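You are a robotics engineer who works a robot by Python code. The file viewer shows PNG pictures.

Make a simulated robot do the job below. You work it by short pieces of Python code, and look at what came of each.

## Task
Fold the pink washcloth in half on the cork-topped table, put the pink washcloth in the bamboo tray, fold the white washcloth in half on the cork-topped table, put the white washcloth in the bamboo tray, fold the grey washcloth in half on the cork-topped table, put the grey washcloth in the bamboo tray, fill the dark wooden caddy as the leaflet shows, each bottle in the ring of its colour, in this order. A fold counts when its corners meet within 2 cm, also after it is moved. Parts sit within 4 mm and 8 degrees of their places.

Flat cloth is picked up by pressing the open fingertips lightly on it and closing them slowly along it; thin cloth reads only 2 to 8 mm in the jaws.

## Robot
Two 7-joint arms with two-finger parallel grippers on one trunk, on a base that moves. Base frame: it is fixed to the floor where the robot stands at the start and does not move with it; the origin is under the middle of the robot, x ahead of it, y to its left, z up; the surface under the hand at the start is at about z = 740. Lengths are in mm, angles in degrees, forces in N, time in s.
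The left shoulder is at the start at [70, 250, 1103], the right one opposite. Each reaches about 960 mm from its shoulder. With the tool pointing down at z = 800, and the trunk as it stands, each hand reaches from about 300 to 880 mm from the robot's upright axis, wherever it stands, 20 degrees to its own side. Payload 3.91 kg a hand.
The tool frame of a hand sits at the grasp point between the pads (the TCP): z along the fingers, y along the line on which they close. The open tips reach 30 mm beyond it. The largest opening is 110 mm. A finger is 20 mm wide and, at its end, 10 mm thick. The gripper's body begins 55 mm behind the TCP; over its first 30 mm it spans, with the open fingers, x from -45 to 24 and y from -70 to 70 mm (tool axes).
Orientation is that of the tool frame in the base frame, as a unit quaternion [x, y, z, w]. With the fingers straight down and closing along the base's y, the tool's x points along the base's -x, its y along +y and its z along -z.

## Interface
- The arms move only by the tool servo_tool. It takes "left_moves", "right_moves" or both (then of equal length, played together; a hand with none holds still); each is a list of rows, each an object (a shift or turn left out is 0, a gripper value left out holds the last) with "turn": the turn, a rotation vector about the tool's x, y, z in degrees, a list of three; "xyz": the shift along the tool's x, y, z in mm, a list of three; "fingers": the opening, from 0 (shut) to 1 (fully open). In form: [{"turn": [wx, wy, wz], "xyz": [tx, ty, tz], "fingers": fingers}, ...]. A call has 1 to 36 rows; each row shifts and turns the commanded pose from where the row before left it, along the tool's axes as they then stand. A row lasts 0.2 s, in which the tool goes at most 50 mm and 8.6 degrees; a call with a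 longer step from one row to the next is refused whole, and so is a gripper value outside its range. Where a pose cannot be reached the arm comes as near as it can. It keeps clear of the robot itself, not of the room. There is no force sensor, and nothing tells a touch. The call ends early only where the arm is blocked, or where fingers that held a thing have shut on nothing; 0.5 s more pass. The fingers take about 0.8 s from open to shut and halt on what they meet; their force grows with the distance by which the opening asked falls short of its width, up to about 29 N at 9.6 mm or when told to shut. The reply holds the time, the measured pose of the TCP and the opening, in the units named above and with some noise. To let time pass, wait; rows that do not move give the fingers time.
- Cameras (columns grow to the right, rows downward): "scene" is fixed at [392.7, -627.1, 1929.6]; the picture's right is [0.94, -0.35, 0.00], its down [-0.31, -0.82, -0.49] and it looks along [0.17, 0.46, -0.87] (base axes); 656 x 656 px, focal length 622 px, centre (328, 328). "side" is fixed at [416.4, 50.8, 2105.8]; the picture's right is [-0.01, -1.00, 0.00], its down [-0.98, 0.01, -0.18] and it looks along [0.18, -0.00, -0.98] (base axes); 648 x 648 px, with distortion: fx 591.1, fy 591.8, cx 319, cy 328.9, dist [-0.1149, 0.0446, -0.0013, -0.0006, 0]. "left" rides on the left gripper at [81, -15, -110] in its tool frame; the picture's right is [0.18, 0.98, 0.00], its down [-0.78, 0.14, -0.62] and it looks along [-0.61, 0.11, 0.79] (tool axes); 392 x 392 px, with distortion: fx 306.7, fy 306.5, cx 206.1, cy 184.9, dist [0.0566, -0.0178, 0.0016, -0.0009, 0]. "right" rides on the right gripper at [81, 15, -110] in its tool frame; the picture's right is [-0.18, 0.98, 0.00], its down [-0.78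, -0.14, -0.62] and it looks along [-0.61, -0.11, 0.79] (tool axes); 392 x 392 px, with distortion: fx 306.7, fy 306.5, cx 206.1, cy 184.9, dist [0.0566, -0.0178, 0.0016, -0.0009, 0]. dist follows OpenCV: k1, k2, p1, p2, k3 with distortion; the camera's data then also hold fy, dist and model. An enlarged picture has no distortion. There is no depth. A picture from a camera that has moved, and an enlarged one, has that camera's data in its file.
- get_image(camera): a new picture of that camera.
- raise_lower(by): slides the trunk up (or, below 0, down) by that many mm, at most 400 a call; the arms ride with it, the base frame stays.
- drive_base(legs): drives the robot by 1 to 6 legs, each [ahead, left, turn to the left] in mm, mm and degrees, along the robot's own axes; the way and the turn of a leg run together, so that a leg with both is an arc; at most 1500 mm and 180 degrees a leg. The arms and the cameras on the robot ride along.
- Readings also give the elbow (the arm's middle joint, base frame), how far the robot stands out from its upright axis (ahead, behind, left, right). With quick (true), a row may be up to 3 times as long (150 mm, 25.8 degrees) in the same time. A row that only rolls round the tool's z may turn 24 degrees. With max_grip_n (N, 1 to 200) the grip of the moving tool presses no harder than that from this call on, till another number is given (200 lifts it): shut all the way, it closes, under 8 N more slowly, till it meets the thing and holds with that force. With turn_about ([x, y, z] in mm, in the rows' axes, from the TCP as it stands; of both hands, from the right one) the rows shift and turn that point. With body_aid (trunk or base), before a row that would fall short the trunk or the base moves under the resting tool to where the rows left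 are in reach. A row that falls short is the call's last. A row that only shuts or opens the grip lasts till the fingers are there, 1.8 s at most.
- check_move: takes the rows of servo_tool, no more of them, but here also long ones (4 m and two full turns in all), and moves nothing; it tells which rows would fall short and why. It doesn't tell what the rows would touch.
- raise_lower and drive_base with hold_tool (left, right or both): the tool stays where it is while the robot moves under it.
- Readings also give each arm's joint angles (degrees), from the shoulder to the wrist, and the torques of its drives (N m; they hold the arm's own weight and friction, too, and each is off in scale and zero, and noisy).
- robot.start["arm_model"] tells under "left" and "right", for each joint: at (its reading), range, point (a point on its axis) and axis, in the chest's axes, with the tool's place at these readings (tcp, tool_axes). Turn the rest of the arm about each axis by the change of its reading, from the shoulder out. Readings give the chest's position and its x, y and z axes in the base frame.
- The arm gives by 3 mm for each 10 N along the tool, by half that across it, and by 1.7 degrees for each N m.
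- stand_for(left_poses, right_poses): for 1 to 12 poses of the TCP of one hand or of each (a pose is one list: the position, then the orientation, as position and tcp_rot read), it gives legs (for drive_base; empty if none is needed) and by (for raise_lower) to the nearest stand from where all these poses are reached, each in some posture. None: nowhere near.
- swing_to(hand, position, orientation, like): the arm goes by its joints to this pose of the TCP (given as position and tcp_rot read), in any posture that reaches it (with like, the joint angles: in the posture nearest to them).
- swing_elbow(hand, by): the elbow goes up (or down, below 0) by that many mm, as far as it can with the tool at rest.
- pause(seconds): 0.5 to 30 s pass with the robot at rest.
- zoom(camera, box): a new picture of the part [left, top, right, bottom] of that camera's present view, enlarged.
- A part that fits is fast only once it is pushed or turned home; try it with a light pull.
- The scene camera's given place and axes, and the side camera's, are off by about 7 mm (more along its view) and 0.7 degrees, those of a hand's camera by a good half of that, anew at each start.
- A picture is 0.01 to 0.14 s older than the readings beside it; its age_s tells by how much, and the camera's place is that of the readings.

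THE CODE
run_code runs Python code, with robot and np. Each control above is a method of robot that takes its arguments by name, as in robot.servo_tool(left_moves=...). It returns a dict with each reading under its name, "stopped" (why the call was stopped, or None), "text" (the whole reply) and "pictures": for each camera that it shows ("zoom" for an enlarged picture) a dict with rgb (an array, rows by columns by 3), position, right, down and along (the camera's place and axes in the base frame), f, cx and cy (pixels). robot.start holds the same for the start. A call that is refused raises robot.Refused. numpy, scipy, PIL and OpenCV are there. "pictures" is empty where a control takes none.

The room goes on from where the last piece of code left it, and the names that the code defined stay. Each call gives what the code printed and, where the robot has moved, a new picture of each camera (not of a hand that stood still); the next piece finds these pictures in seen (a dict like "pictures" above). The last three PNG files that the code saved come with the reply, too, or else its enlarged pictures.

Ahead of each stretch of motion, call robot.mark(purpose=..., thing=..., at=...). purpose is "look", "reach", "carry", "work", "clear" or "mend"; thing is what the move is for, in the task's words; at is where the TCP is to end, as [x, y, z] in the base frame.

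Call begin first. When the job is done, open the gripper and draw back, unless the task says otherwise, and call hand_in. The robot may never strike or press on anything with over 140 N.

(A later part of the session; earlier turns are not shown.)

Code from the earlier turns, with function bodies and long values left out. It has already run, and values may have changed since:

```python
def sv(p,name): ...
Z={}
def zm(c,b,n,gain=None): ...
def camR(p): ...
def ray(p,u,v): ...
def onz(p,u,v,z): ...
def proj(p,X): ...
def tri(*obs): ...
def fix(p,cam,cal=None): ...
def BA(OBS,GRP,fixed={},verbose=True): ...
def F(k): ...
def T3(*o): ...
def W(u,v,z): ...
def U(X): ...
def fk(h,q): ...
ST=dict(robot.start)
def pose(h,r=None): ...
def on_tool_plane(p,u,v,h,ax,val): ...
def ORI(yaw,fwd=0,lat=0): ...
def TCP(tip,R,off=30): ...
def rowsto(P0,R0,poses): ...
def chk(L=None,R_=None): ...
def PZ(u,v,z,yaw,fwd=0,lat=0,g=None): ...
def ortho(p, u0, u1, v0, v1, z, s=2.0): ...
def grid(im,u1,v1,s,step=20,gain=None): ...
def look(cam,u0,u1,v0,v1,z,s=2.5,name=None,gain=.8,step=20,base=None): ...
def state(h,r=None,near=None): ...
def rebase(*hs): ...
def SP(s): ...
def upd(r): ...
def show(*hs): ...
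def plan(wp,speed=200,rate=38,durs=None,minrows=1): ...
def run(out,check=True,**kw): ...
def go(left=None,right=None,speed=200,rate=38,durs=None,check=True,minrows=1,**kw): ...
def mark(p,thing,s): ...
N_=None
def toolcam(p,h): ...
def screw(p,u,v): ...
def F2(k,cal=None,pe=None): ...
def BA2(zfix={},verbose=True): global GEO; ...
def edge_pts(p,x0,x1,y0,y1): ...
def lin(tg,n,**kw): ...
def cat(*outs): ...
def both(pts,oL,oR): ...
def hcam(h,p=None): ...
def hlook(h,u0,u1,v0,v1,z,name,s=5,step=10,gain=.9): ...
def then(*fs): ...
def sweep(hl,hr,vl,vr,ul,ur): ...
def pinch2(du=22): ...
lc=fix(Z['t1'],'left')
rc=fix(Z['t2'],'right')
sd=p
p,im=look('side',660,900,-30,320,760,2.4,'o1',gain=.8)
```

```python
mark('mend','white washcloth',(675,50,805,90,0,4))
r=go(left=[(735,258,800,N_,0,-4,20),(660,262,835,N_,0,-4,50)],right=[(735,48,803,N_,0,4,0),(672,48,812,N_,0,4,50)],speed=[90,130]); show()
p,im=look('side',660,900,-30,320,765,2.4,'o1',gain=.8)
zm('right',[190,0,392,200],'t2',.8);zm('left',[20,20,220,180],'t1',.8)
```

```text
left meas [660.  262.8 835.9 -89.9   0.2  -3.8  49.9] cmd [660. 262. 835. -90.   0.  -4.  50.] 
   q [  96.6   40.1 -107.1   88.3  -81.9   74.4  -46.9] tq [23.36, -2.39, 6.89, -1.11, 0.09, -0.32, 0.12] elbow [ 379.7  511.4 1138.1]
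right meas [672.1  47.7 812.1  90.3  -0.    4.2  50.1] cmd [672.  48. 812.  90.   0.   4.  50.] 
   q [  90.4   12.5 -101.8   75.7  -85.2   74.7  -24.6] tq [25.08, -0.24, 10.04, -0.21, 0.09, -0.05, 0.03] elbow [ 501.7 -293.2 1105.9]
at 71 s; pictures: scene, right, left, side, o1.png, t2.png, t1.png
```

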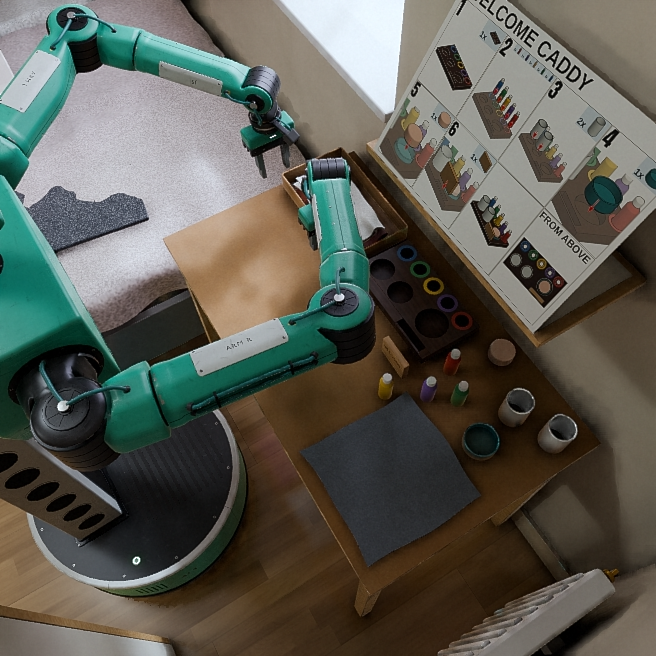

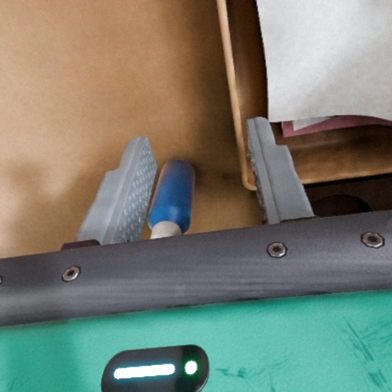

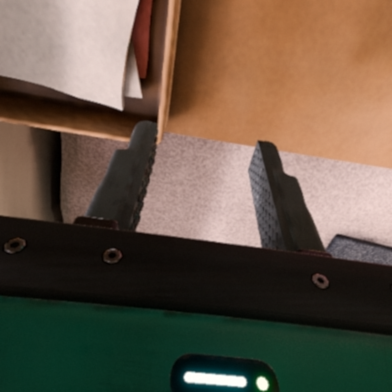

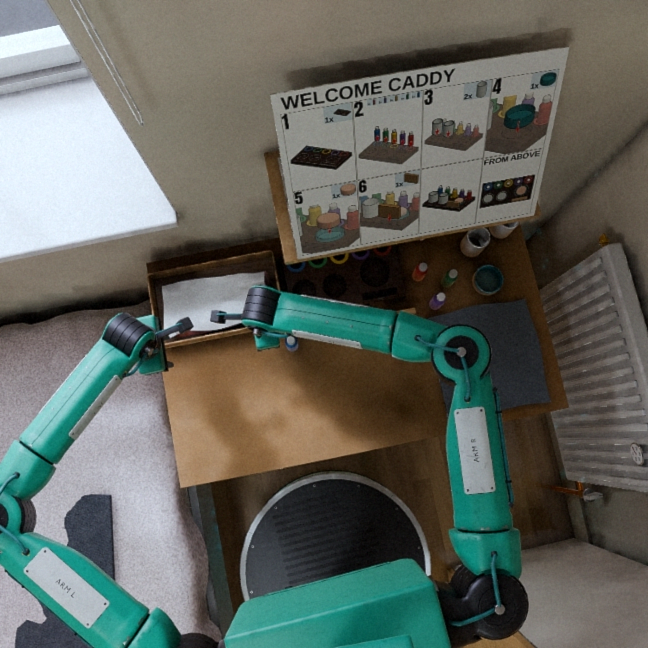

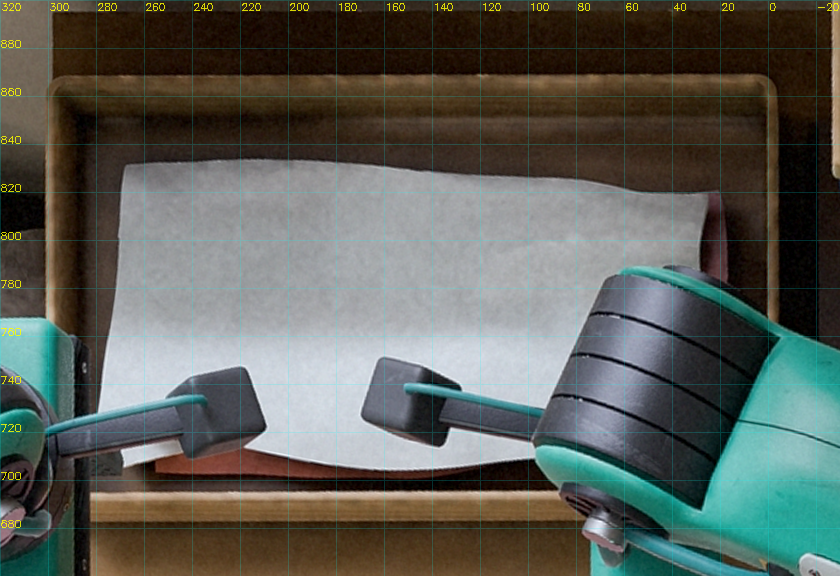

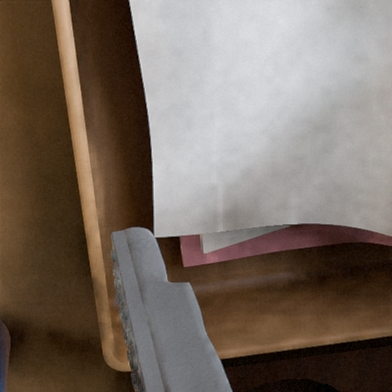

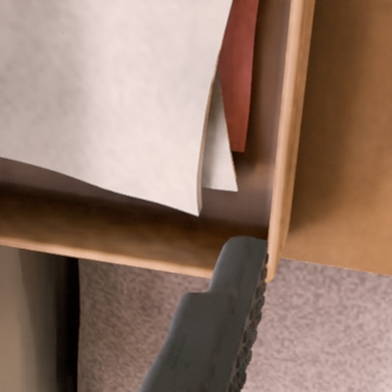

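```python
lc=fix(Z['t1'],'left');rc=fix(Z['t2'],'right');sd=p
for z in(765,770,775,780): print(z,'R top',U(onz(rc,154,236,z)),'edge',U(onz(rc,151,160,z)),'bot',U(onz(rc,203,253,z)),'pink',U(onz(rc,184,267,z)))
for z in(788,792,796): print(z,'rim inner',U(onz(rc,94,200,z)),U(onz(rc,80,100,z)),'outer',U(onz(rc,80,200,z)))
for n,uv,b_ in(('bot',(705,269.5),(237,191)),('pink',(703,255.5),(245,152))):
    X,e=tri((sd,*proj(sd,W(*uv,765))),(lc,*b_)); print('left',n,U(X),e)
for z in(752,757,762,767): print(z,'L top',U(onz(lc,199,215,z)),'bot',U(onz(lc,237,191,z)))
```

```text
765 R top [714.5  34.1 765. ] edge [715.2  59.6 765. ] bot [730.7  25.1 765. ] pink [724.1  20.9 765. ]
770 R top [713.9  36.3 770. ] edge [714.6  61.2 770. ] bot [729.6  27.5 770. ] pink [723.2  23.4 770. ]
775 R top [713.3  38.4 775. ] edge [714.   62.7 775. ] bot [728.6  29.9 775. ] pink [722.4  25.9 775. ]
780 R top [712.7  40.6 780. ] edge [713.4  64.2 780. ] bot [727.6  32.3 780. ] pink [721.5  28.4 780. ]
788 rim inner [695.5  58.  788. ] [695.   85.4 788. ] outer [691.5  58.6 788. ]
792 rim inner [695.4  59.4 792. ] [694.9  86.1 792. ] outer [691.5  60.  792. ]
796 rim inner [695.3  60.8 796. ] [694.8  86.9 796. ] outer [691.5  61.4 796. ]
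left bot [706.5 271.3 756.1] [0.4, 0.4]
left pink [705.2 257.8 752.2] [0.6, 0.6]
752 L top [720.6 284.7 752. ] bot [706.7 272.6 752. ]
757 L top [719.6 282.6 757. ] bot [706.  270.7 757. ]
762 L top [718.5 280.6 762. ] bot [705.2 268.9 762. ]
767 L top [717.5 278.5 767. ] bot [704.5 267.1 767. ]
at 71 s; pictures: none, as the robot has not moved
```

```python
rebase('right')
mark('mend','white washcloth',(694,44,763,90,0,4))
r=go(right=[(673,52,790,90,0,4),(673,52,763.5),(680,50,763.5),(694,44,763.5)],speed=[70,50,30,25]); show('right')
zm('right',[190,20,392,220],'t2',.8)
```

```text
right meas [694.   43.9 763.   89.7  -0.1   4.2  50.1] cmd [694.   44.  763.5  90.    0.    4.   50. ] 
   q [  86.    10.4 -102.9   68.6  -86.7   72.1  -28.7] tq [25.72, -0.69, 9.73, -0.33, 0.03, -0.07, 0.15] elbow [ 501.3 -278.8 1075.9]
at 73 s; pictures: scene, right, side, t2.png
```

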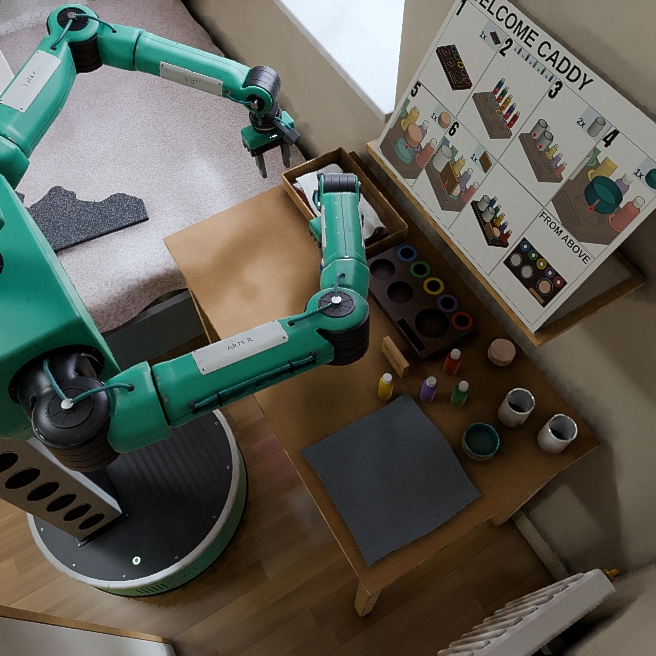

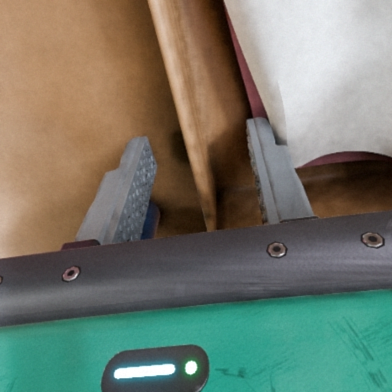

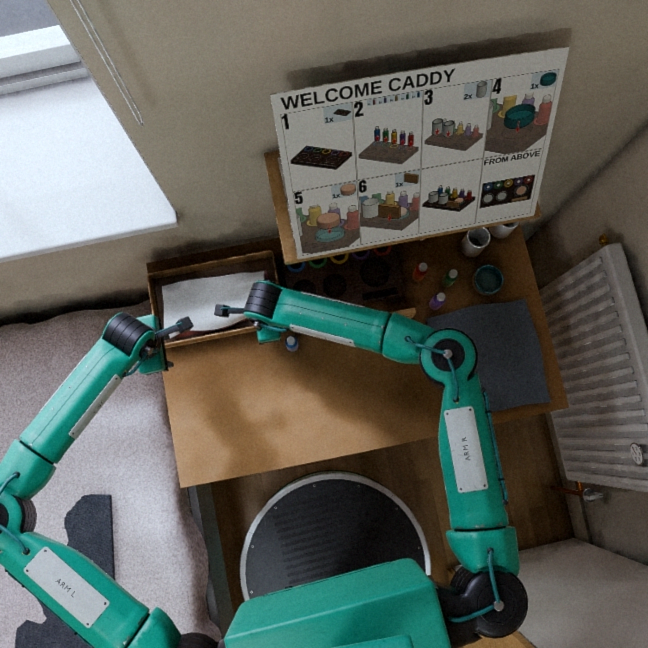

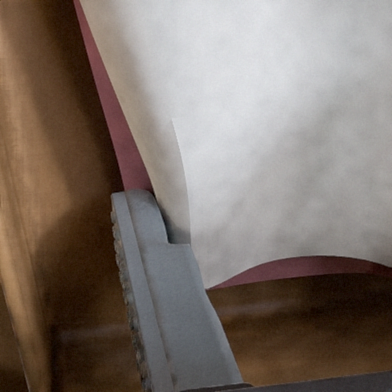

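```python
mark('clear','white washcloth',(650,30,840,90,0,4))
r=go(right=[(679,45,765),(676,45,800),(660,40,844)],speed=[40,90,130]); show('right')
p,im=look('side',660,900,-30,320,765,2.4,'o1',gain=.8)
zm('right',[200,0,392,170],'t2',.8);zm('left',[20,20,220,180],'t1',.8)
```

```text
right meas [659.3  40.2 844.2  89.7  -0.    4.2  50.1] cmd [660.  40. 844.  90.   0.   4.  50.] 
   q [  92.7   14.7 -100.2   80.2  -84.4   77.2  -22. ] tq [25.55, -0.13, 10.7, -1.09, 0.07, 0.05, 0.13] elbow [ 498.6 -308.8 1122. ]
at 75 s; pictures: scene, right, side, o1.png, t2.png, t1.png
```

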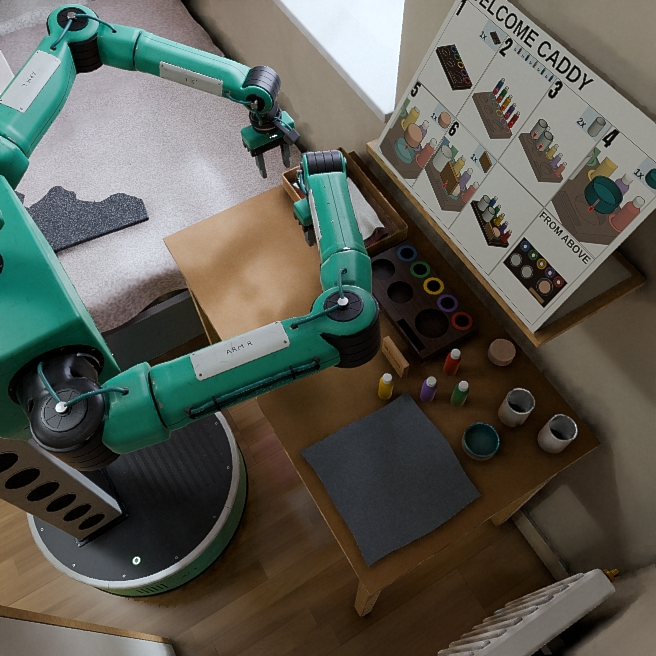

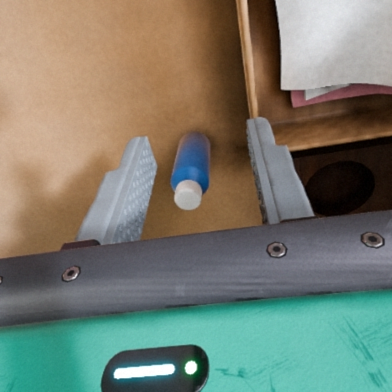

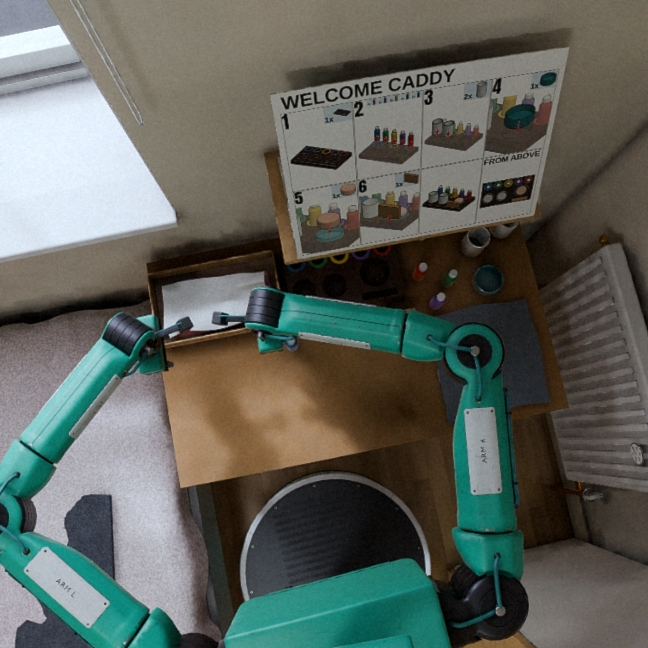

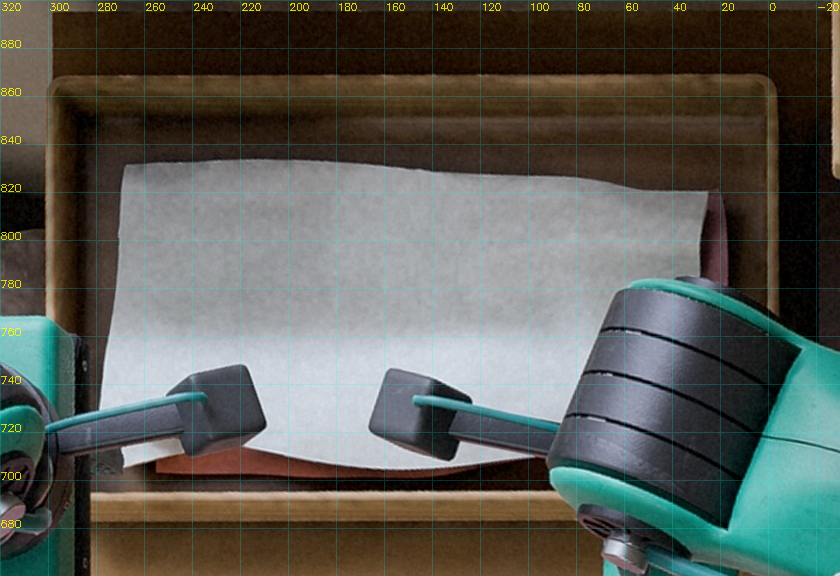

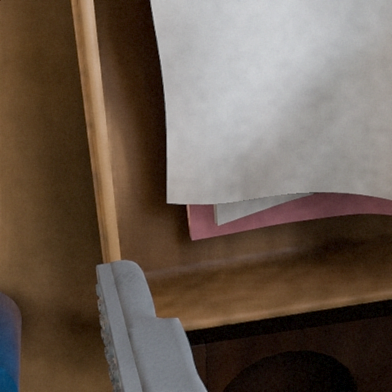

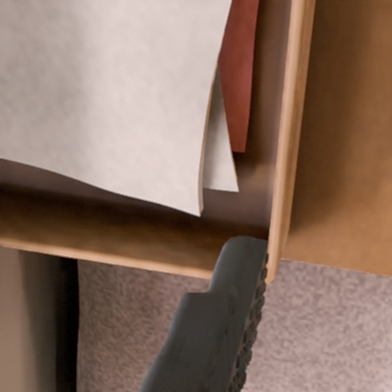

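```python
rc2=fix(Z['t2'],'right')
for n,a_,b_ in(('top',(154,236),(167,203)),('bot',(203,253),(217,225)),('pink',(184,267),(192,240))):
    X,e=tri((rc,*a_),(rc2,*b_)); print(n,U(X),e)
for z in(760,765,770,775): print(z,'top',U(onz(rc2,167,203,z)),'bot',U(onz(rc2,217,225,z)),'pink',U(onz(rc2,192,240,z)))
zm('scene',[345,200,405,260],'t7',.6);zm('right',[270,60,340,130],'t6',.7);zm('left',[100,60,170,130],'t5',.8)
```

```text
top [712.9  40.9 781.2] [0.4, 0.4]
bot [731.2  26.  768.1] [1.2, 1.2]
pink [725.1  18.1 759.5] [0.1, 0.1]
760 top [716.8  33.7 760. ] bot [734.3  22.4 760. ] pink [725.2  18.3 760. ]
765 top [715.9  35.4 765. ] bot [733.1  24.3 765. ] pink [724.2  20.3 765. ]
770 top [715.1  37.  770. ] bot [731.9  26.2 770. ] pink [723.2  22.3 770. ]
775 top [714.3  38.7 775. ] bot [730.7  28.1 775. ] pink [722.2  24.2 775. ]
at 75 s; pictures: t7.png, t6.png, t5.png
```

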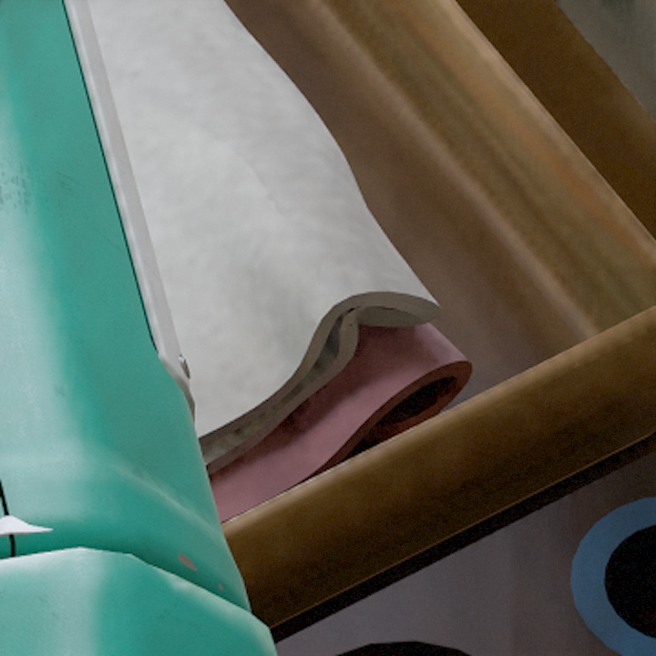

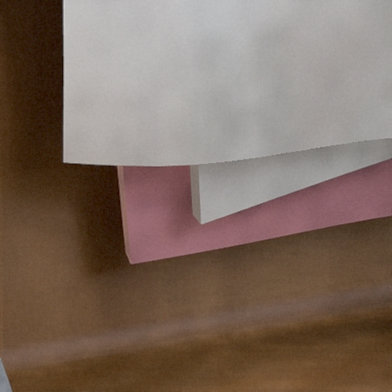

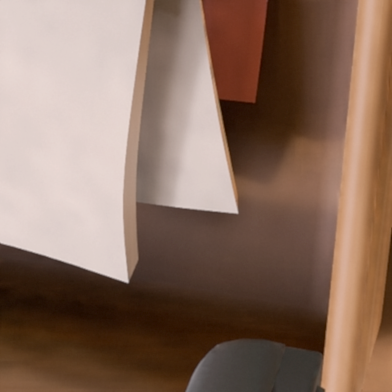

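```python
rebase('right')
mark('mend','white washcloth',(738,50,765,90,0,4))
out=then(lambda:plan({'right':[(715,48,825,90,0,4,36),(729.5,50,795,N_,N_,N_,34),(729.5,50,765)]},speed=[130,90,45]),
         lambda:lin({'right':(738,N_,N_,N_,N_,N_,17)},4))
r=run(out); show('right')
zm('right',[130,50,330,220],'t2',.8);zm('scene',[335,200,395,260],'t7',.6)
```

```text
right meas [737.6  50.1 765.6  89.8  -0.1   3.8  17.2] cmd [738.  50. 765.  90.   0.   4.  17.] 
   q [  84.8    5.4 -101.    55.5  -85.5   74.3  -37. ] tq [27.5, -0.96, 7.88, -0.65, -0.03, -0.02, 0.1] elbow [ 501.8 -244.2 1068. ]
at 78 s; pictures: scene, right, side, t2.png, t7.png
```

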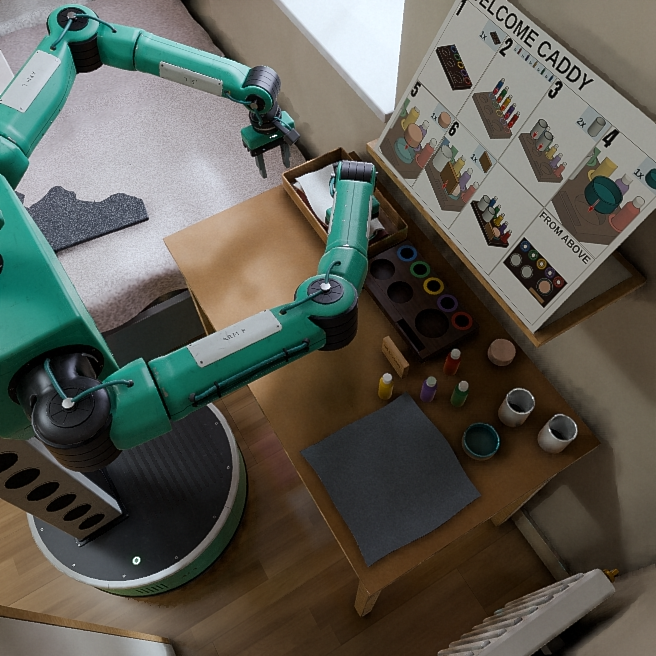

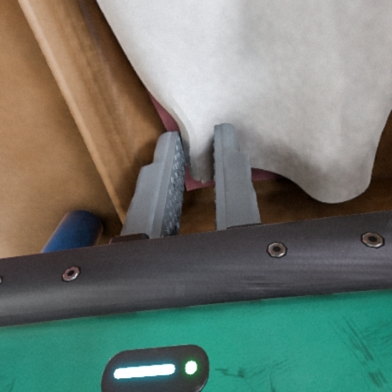

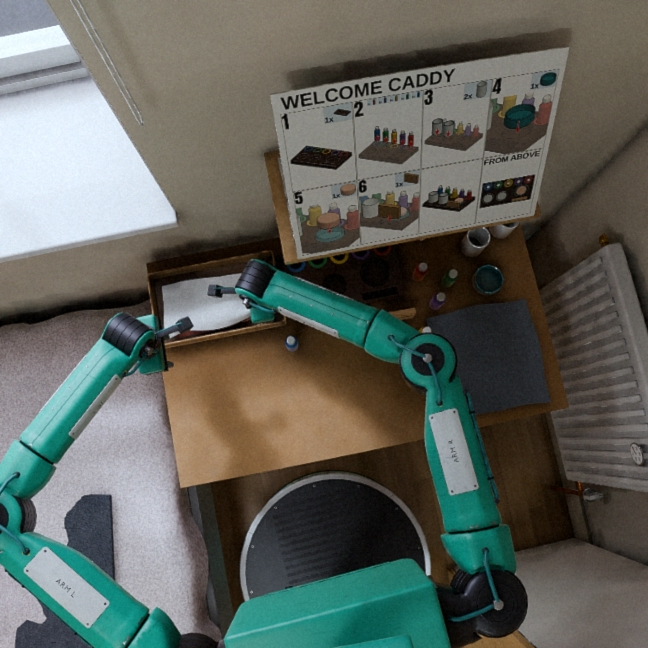

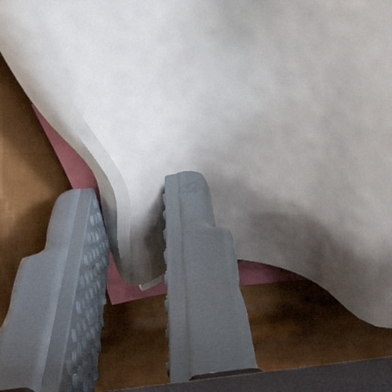

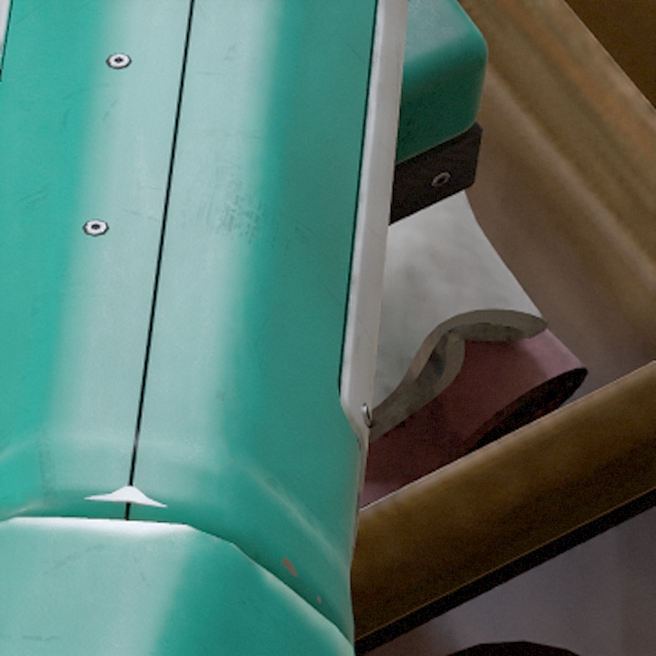

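```python
r=run(lin({'right':(740,N_,766.5,N_,N_,N_,0)},3)); show('right')
if ST['right_opening']>2:
    r=go(right=[(742,49,782)],speed=50); show('right')
zm('right',[110,30,350,230],'t2',.8);zm('left',[20,20,220,180],'t1',.8)
```

```text
right meas [740.6  50.  767.8  89.8  -0.2   3.7   8.3] cmd [740.   50.  766.5  90.    0.    4.    0. ] 
   q [  84.9    5.1 -100.9   54.5  -85.3   74.8  -37.6] tq [26.21, -0.83, 8.33, 0.71, 0.08, -0.13, 0.1] elbow [ 502.5 -241.3 1068.1]
right meas [742.1  49.1 782.3  89.9  -0.2   3.7   8.1] cmd [742.  49. 782.  90.   0.   4.   0.] 
   q [  86.     5.4 -100.4   55.   -84.8   75.8  -37.5] tq [28.05, -0.52, 7.99, -1.01, -0.01, -0.05, 0.08] elbow [ 503.  -243.6 1075.8]
at 85 s; pictures: scene, right, side, t2.png, t1.png
```

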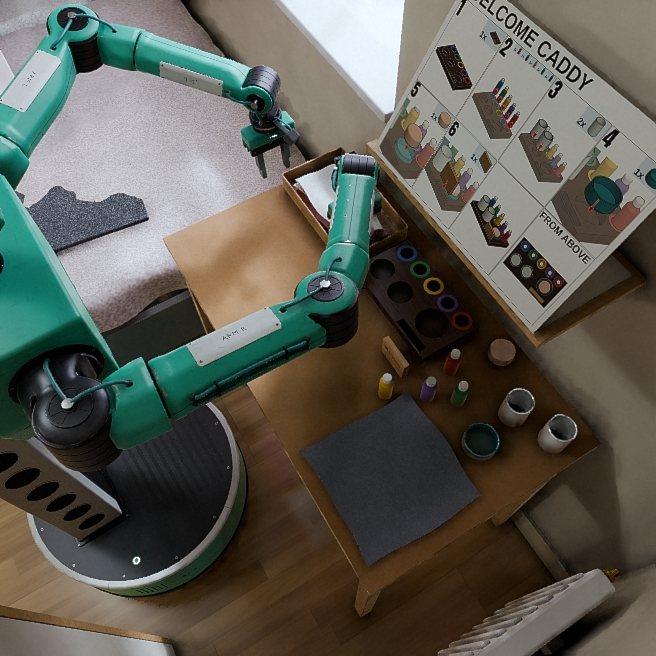

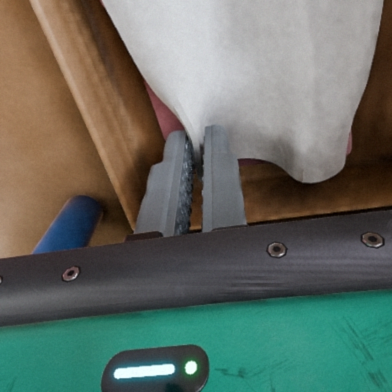

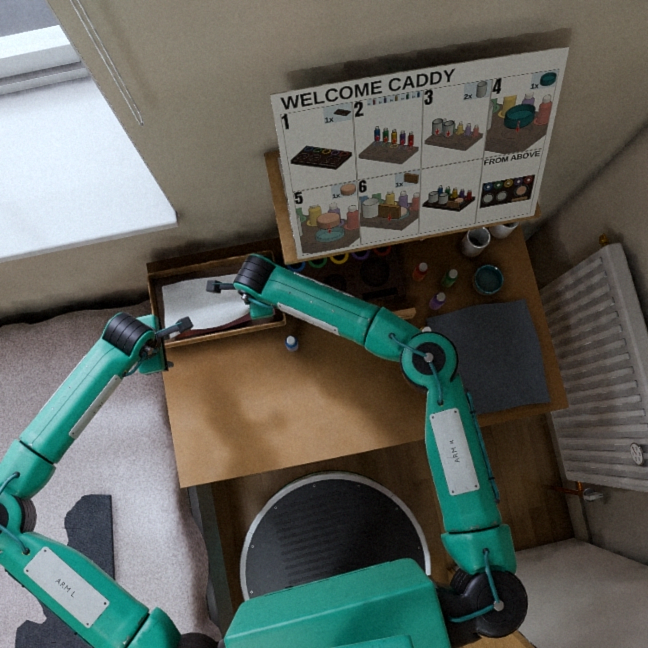

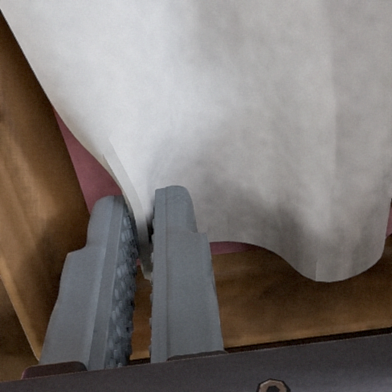

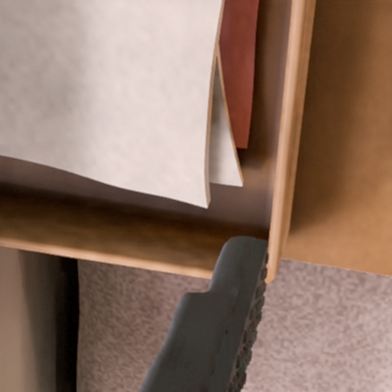

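```python
print(proj(hcam('right'),[W(733,25,766),W(725,18,760),W(745,25,766)]))
zm('right',[160,115,260,215],'t2',.7);zm('scene',[345,200,405,260],'t7',.6)
p,im=look('side',660,900,-30,320,765,2.4,'o1',gain=.8)
```

```text
[[193.5 169.6]
 [184.2 175.7]
 [212.6 166.8]]
at 85 s; pictures: t2.png, t7.png, o1.png
```

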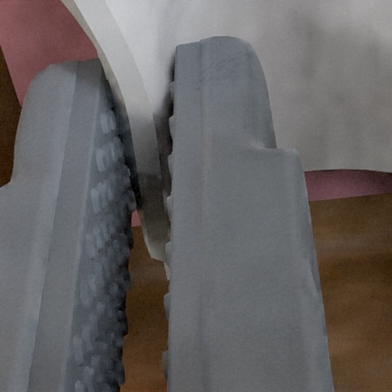

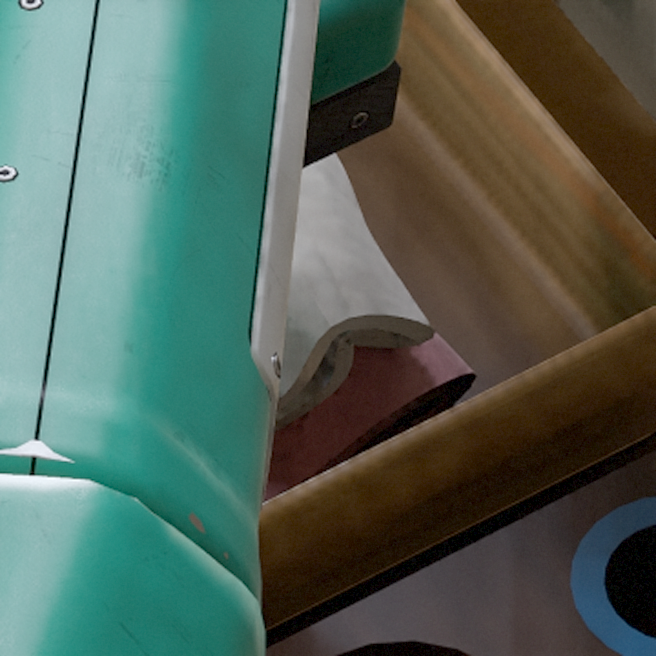

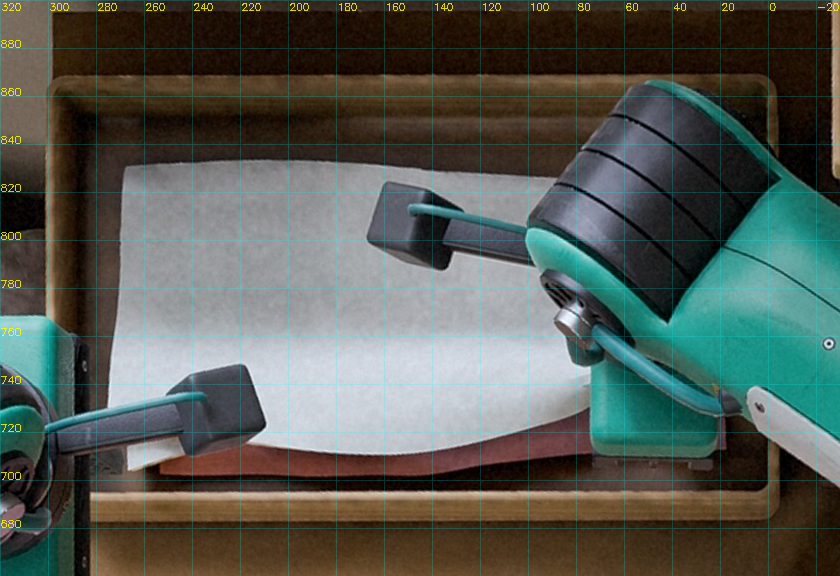

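```python
mark('mend','white washcloth',(762,38,784,92,0,4))
r=go(right=[(752,43,790,91,3),(762,38,786,93,3)],speed=35); show('right')
zm('right',[90,30,330,230],'t2',.7);zm('left',[20,20,220,180],'t1',.8);zm('scene',[345,200,405,260],'t7',.6)
```

```text
right meas [762.2  38.7 785.8  93.2   2.6   3.8   7.8] cmd [762.  38. 786.  93.   3.   4.   0.] 
   q [  86.3    5.9 -100.6   53.7  -86.3   74.2  -42.3] tq [28.6, -0.55, 8.09, 0.2, -0.15, 0.02, 0.05] elbow [ 502.3 -247.4 1077.9]
at 86 s; pictures: scene, right, side, t2.png, t1.png, t7.png
```

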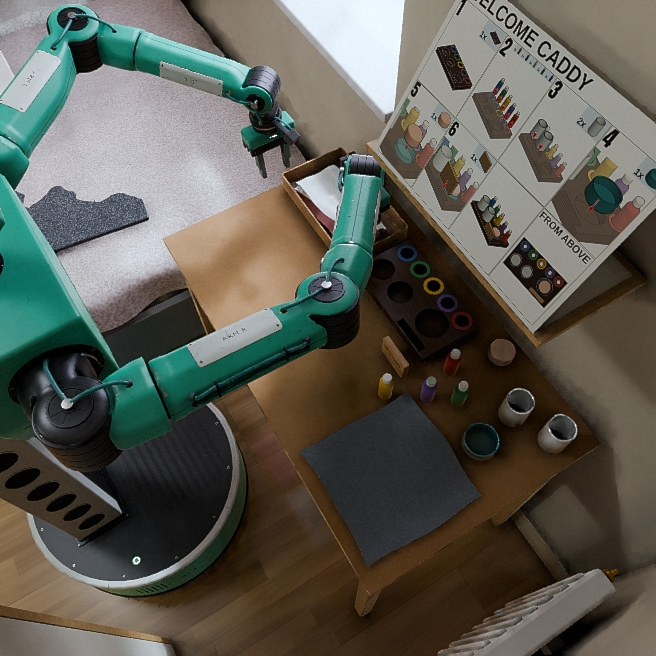

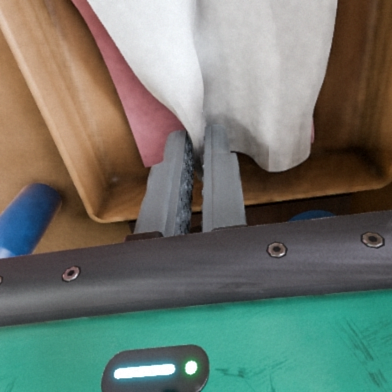

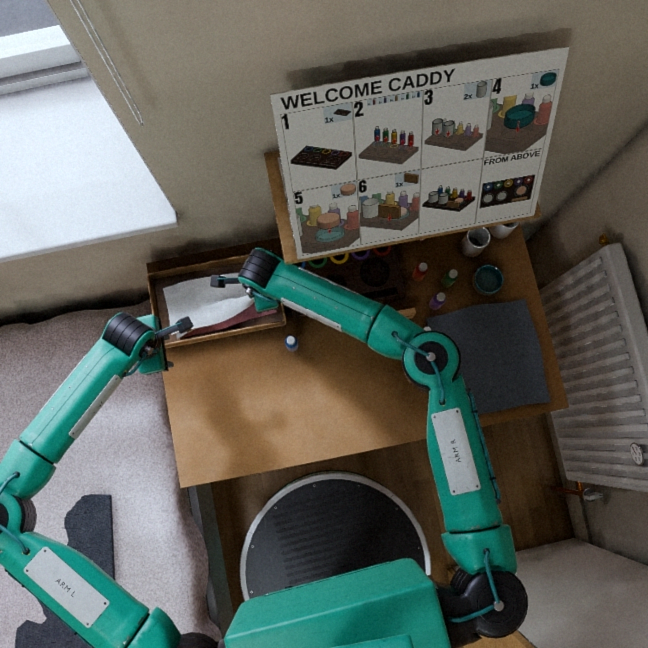

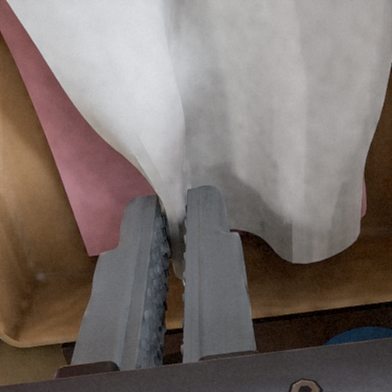

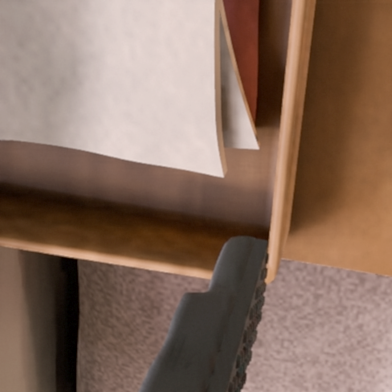

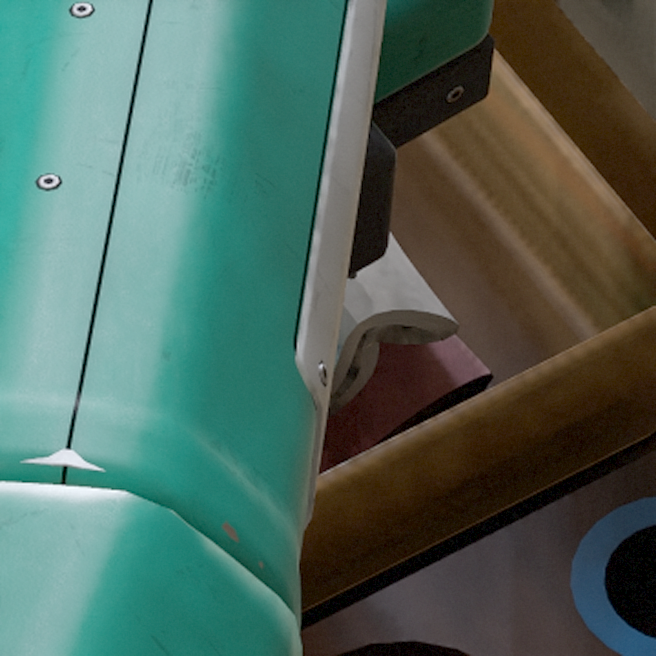

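```python
r=run(lin({'right':(N_,N_,N_,N_,N_,N_,13.5)},1)); show('right')
zm('right',[110,60,290,220],'t2',.7);zm('scene',[345,200,405,260],'t7',.6)
```

```text
right meas [762.3  37.9 785.8  93.2   2.6   3.8  14. ] cmd [762.   38.  786.   93.    3.    4.   13.5] 
   q [  86.3    5.9 -100.6   53.7  -86.3   74.2  -42.4] tq [28.16, -0.55, 8.94, -0.63, -0.1, -0.13, 0.22] elbow [ 502.3 -247.4 1077.9]
at 91 s; pictures: scene, right, side, t2.png, t7.png
```

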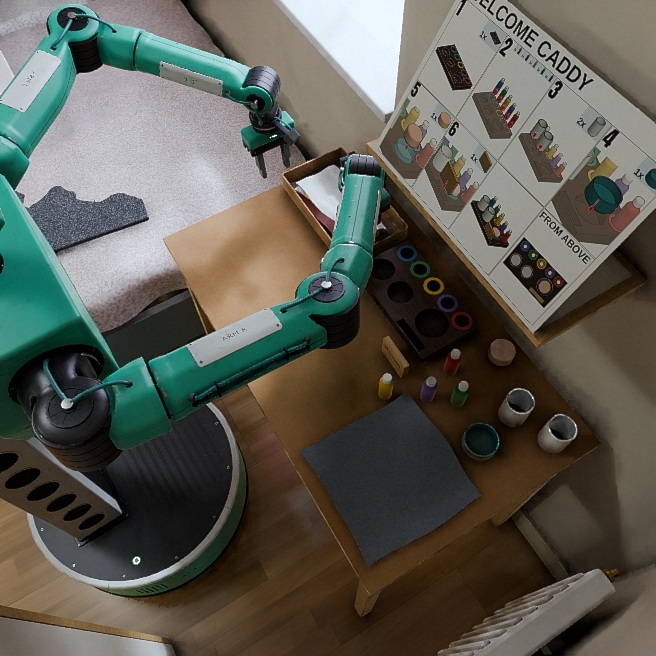

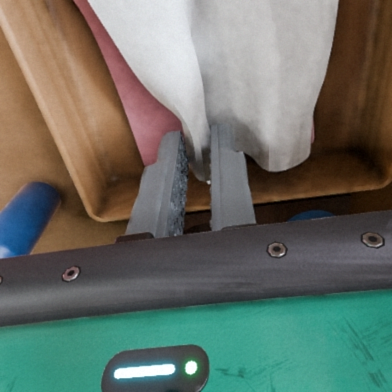

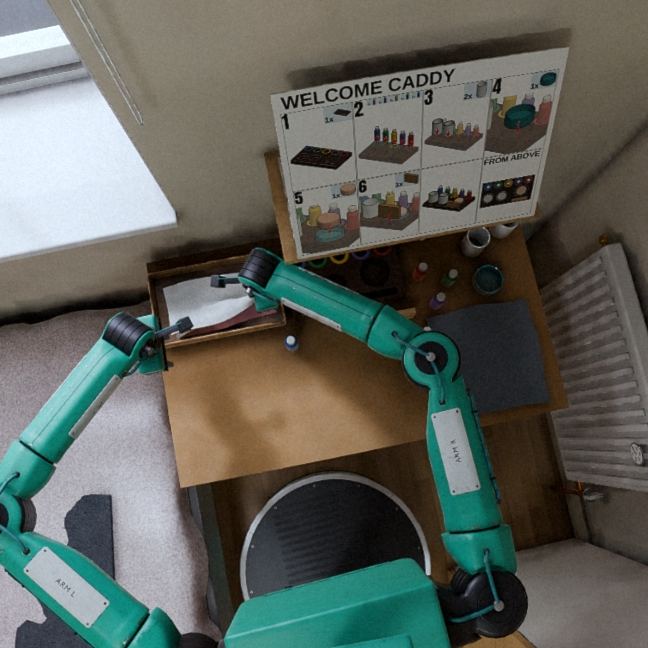

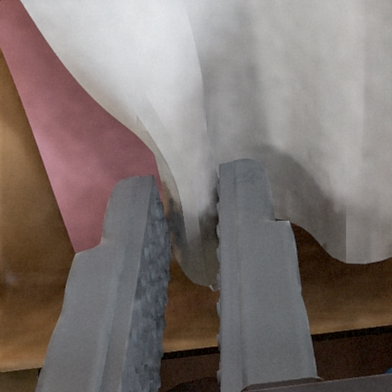

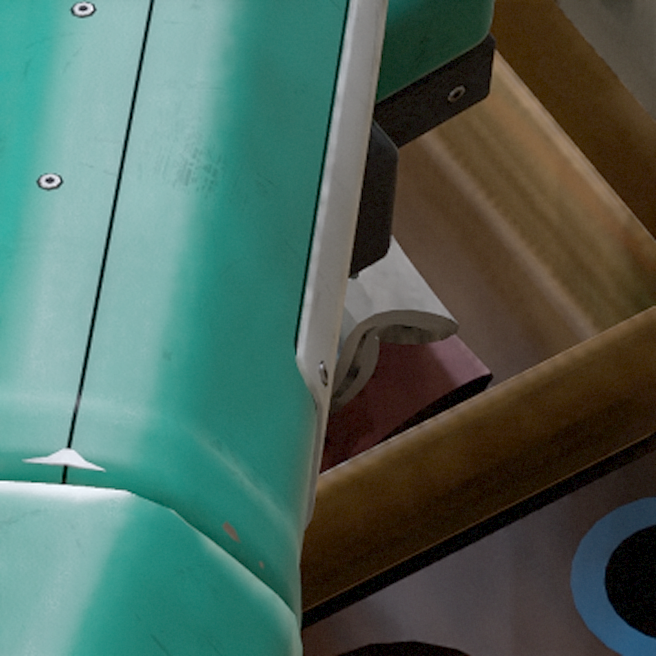

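```python
r=run(lin({'right':(760.5,N_,N_,N_,N_,N_,18)},1)); show('right')
zm('right',[110,60,290,220],'t2',.7);zm('scene',[345,200,405,260],'t7',.6)
```

```text
right meas [761.   37.7 786.   93.2   2.9   3.8  17.9] cmd [760.5  38.  786.   93.    3.    4.   18. ] 
   q [  86.4    6.2 -100.7   54.6  -86.6   73.9  -41.8] tq [27.54, -0.47, 8.44, -0.12, -0.02, -0.04, 0.16] elbow [ 503.  -249.6 1079. ]
at 92 s; pictures: scene, right, side, t2.png, t7.png
```

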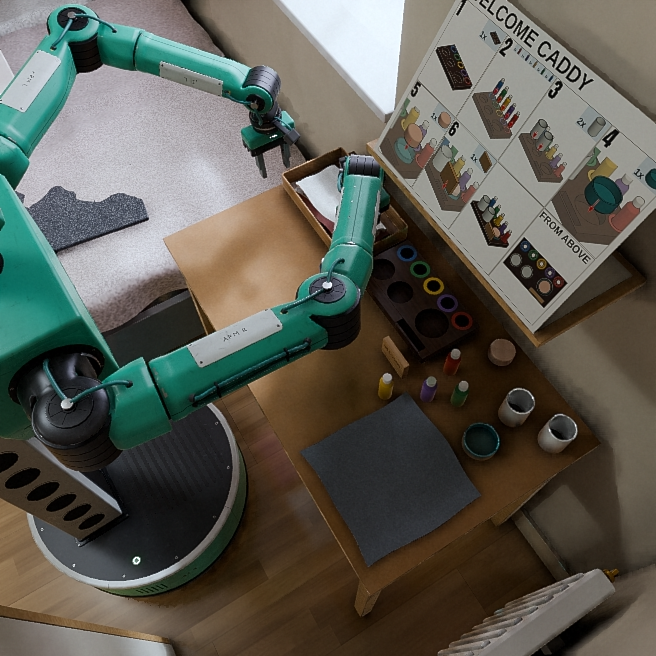

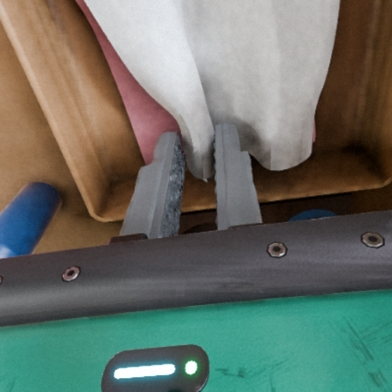

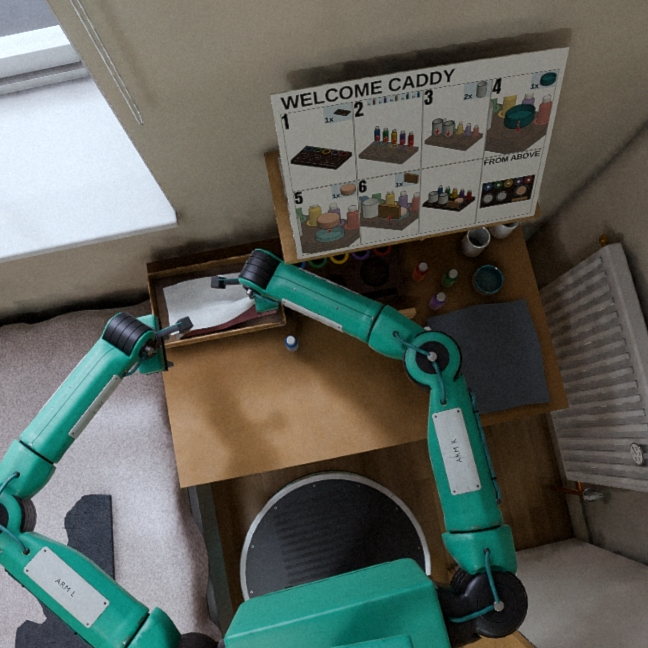

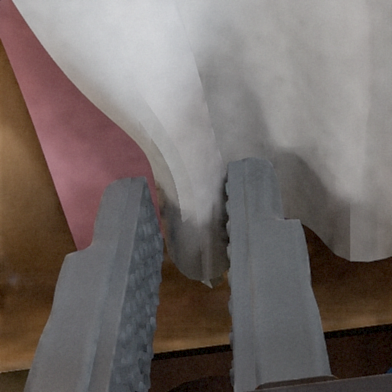

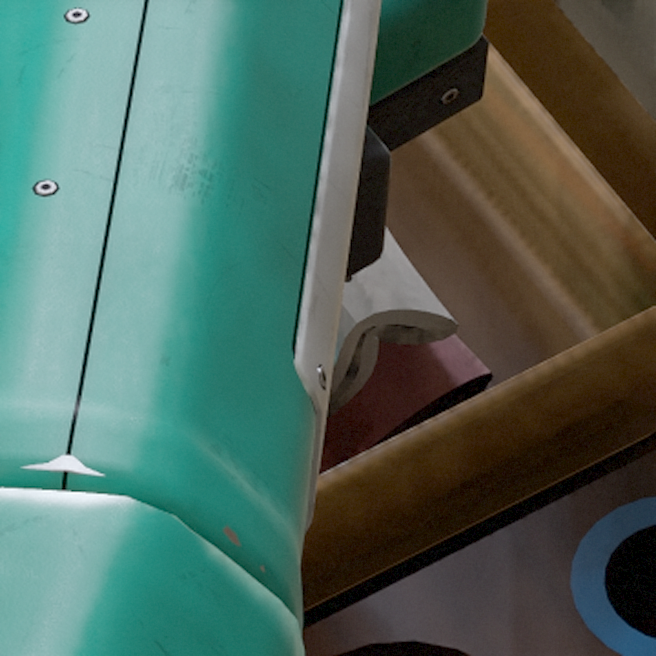

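```python
r=go(right=[(745,39,776,91,1,4,18),(737,40,765.5,90,0,4,21.5)],speed=35); show('right')
zm('right',[110,60,290,220],'t2',.7);zm('scene',[345,200,405,260],'t7',.6)
```

```text
right meas [736.9  39.5 766.2  90.2   0.    3.7  21.2] cmd [737.   40.  765.5  90.    0.    4.   21.5] 
   q [  86.     6.8 -102.7   57.3  -84.1   73.6  -37.3] tq [25.88, 0.45, 7.22, 0.51, 0.08, 0.05, 0.13] elbow [ 503.2 -253.7 1073.1]
at 94 s; pictures: scene, right, side, t2.png, t7.png
```

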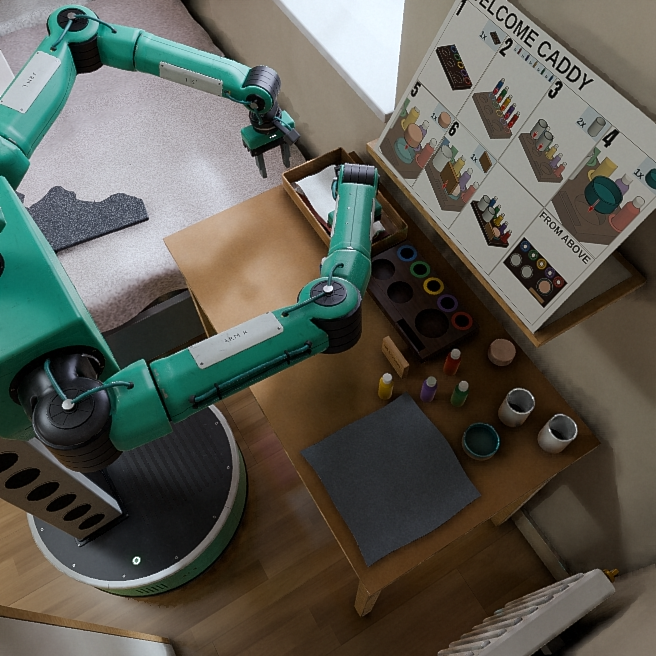

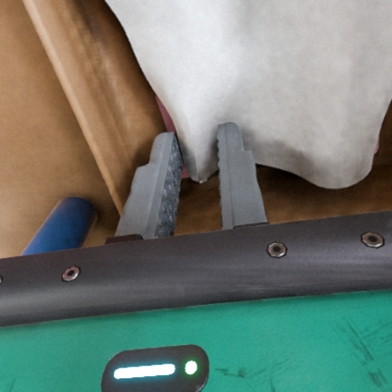

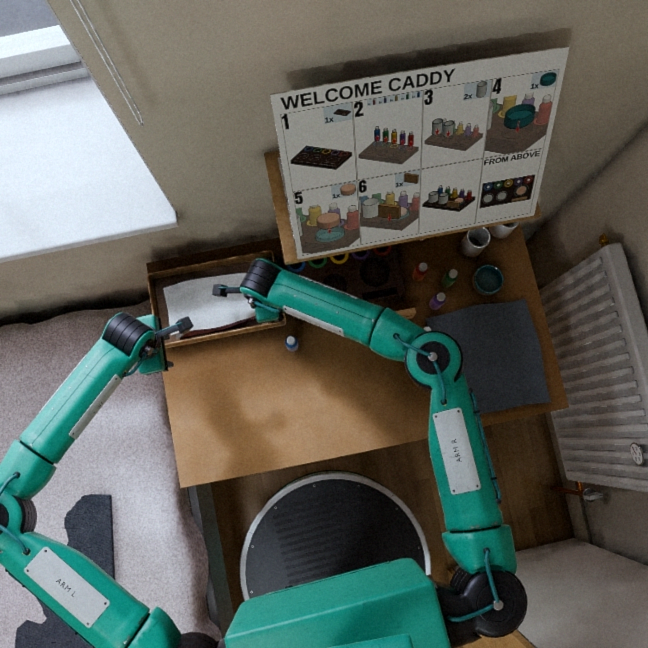

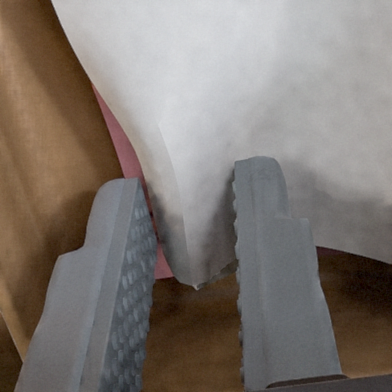

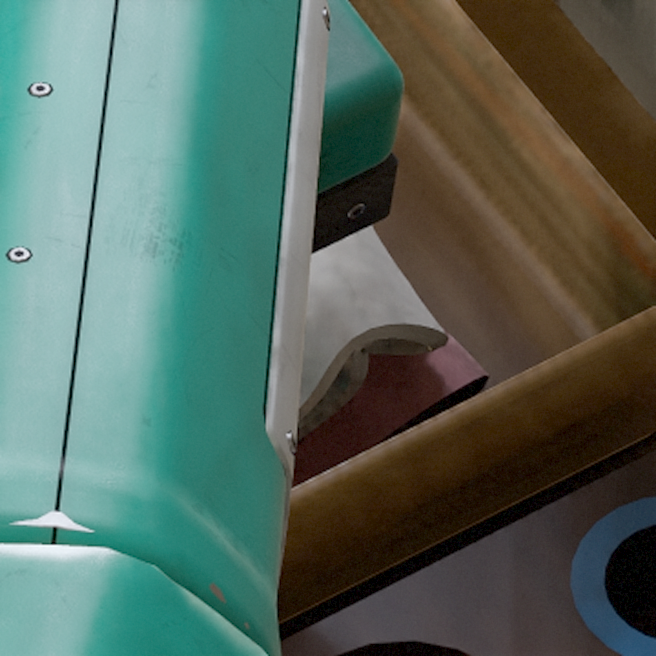

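```python
mark('clear','white washcloth',(690,44,815,90,0,4))
r=go(right=[(730,40,768,N_,N_,N_,35),(728,41,798),(690,44,815)],speed=[25,70,90]); show('right')
zm('right',[190,30,330,170],'t2',.7);zm('left',[20,20,220,180],'t1',.8)
p,im=look('side',660,900,-30,320,765,2.4,'o1',gain=.8)
```

```text
right meas [690.2  44.1 815.4  90.    0.    3.6  35. ] cmd [690.  44. 815.  90.   0.   4.  35.] 
   q [  90.8   11.4 -101.8   71.7  -84.1   75.8  -27.4] tq [26.26, -0.13, 9.24, -0.49, 0.1, -0.08, 0.12] elbow [ 502.  -285.2 1106. ]
at 96 s; pictures: scene, right, side, t2.png, t1.png, o1.png
```

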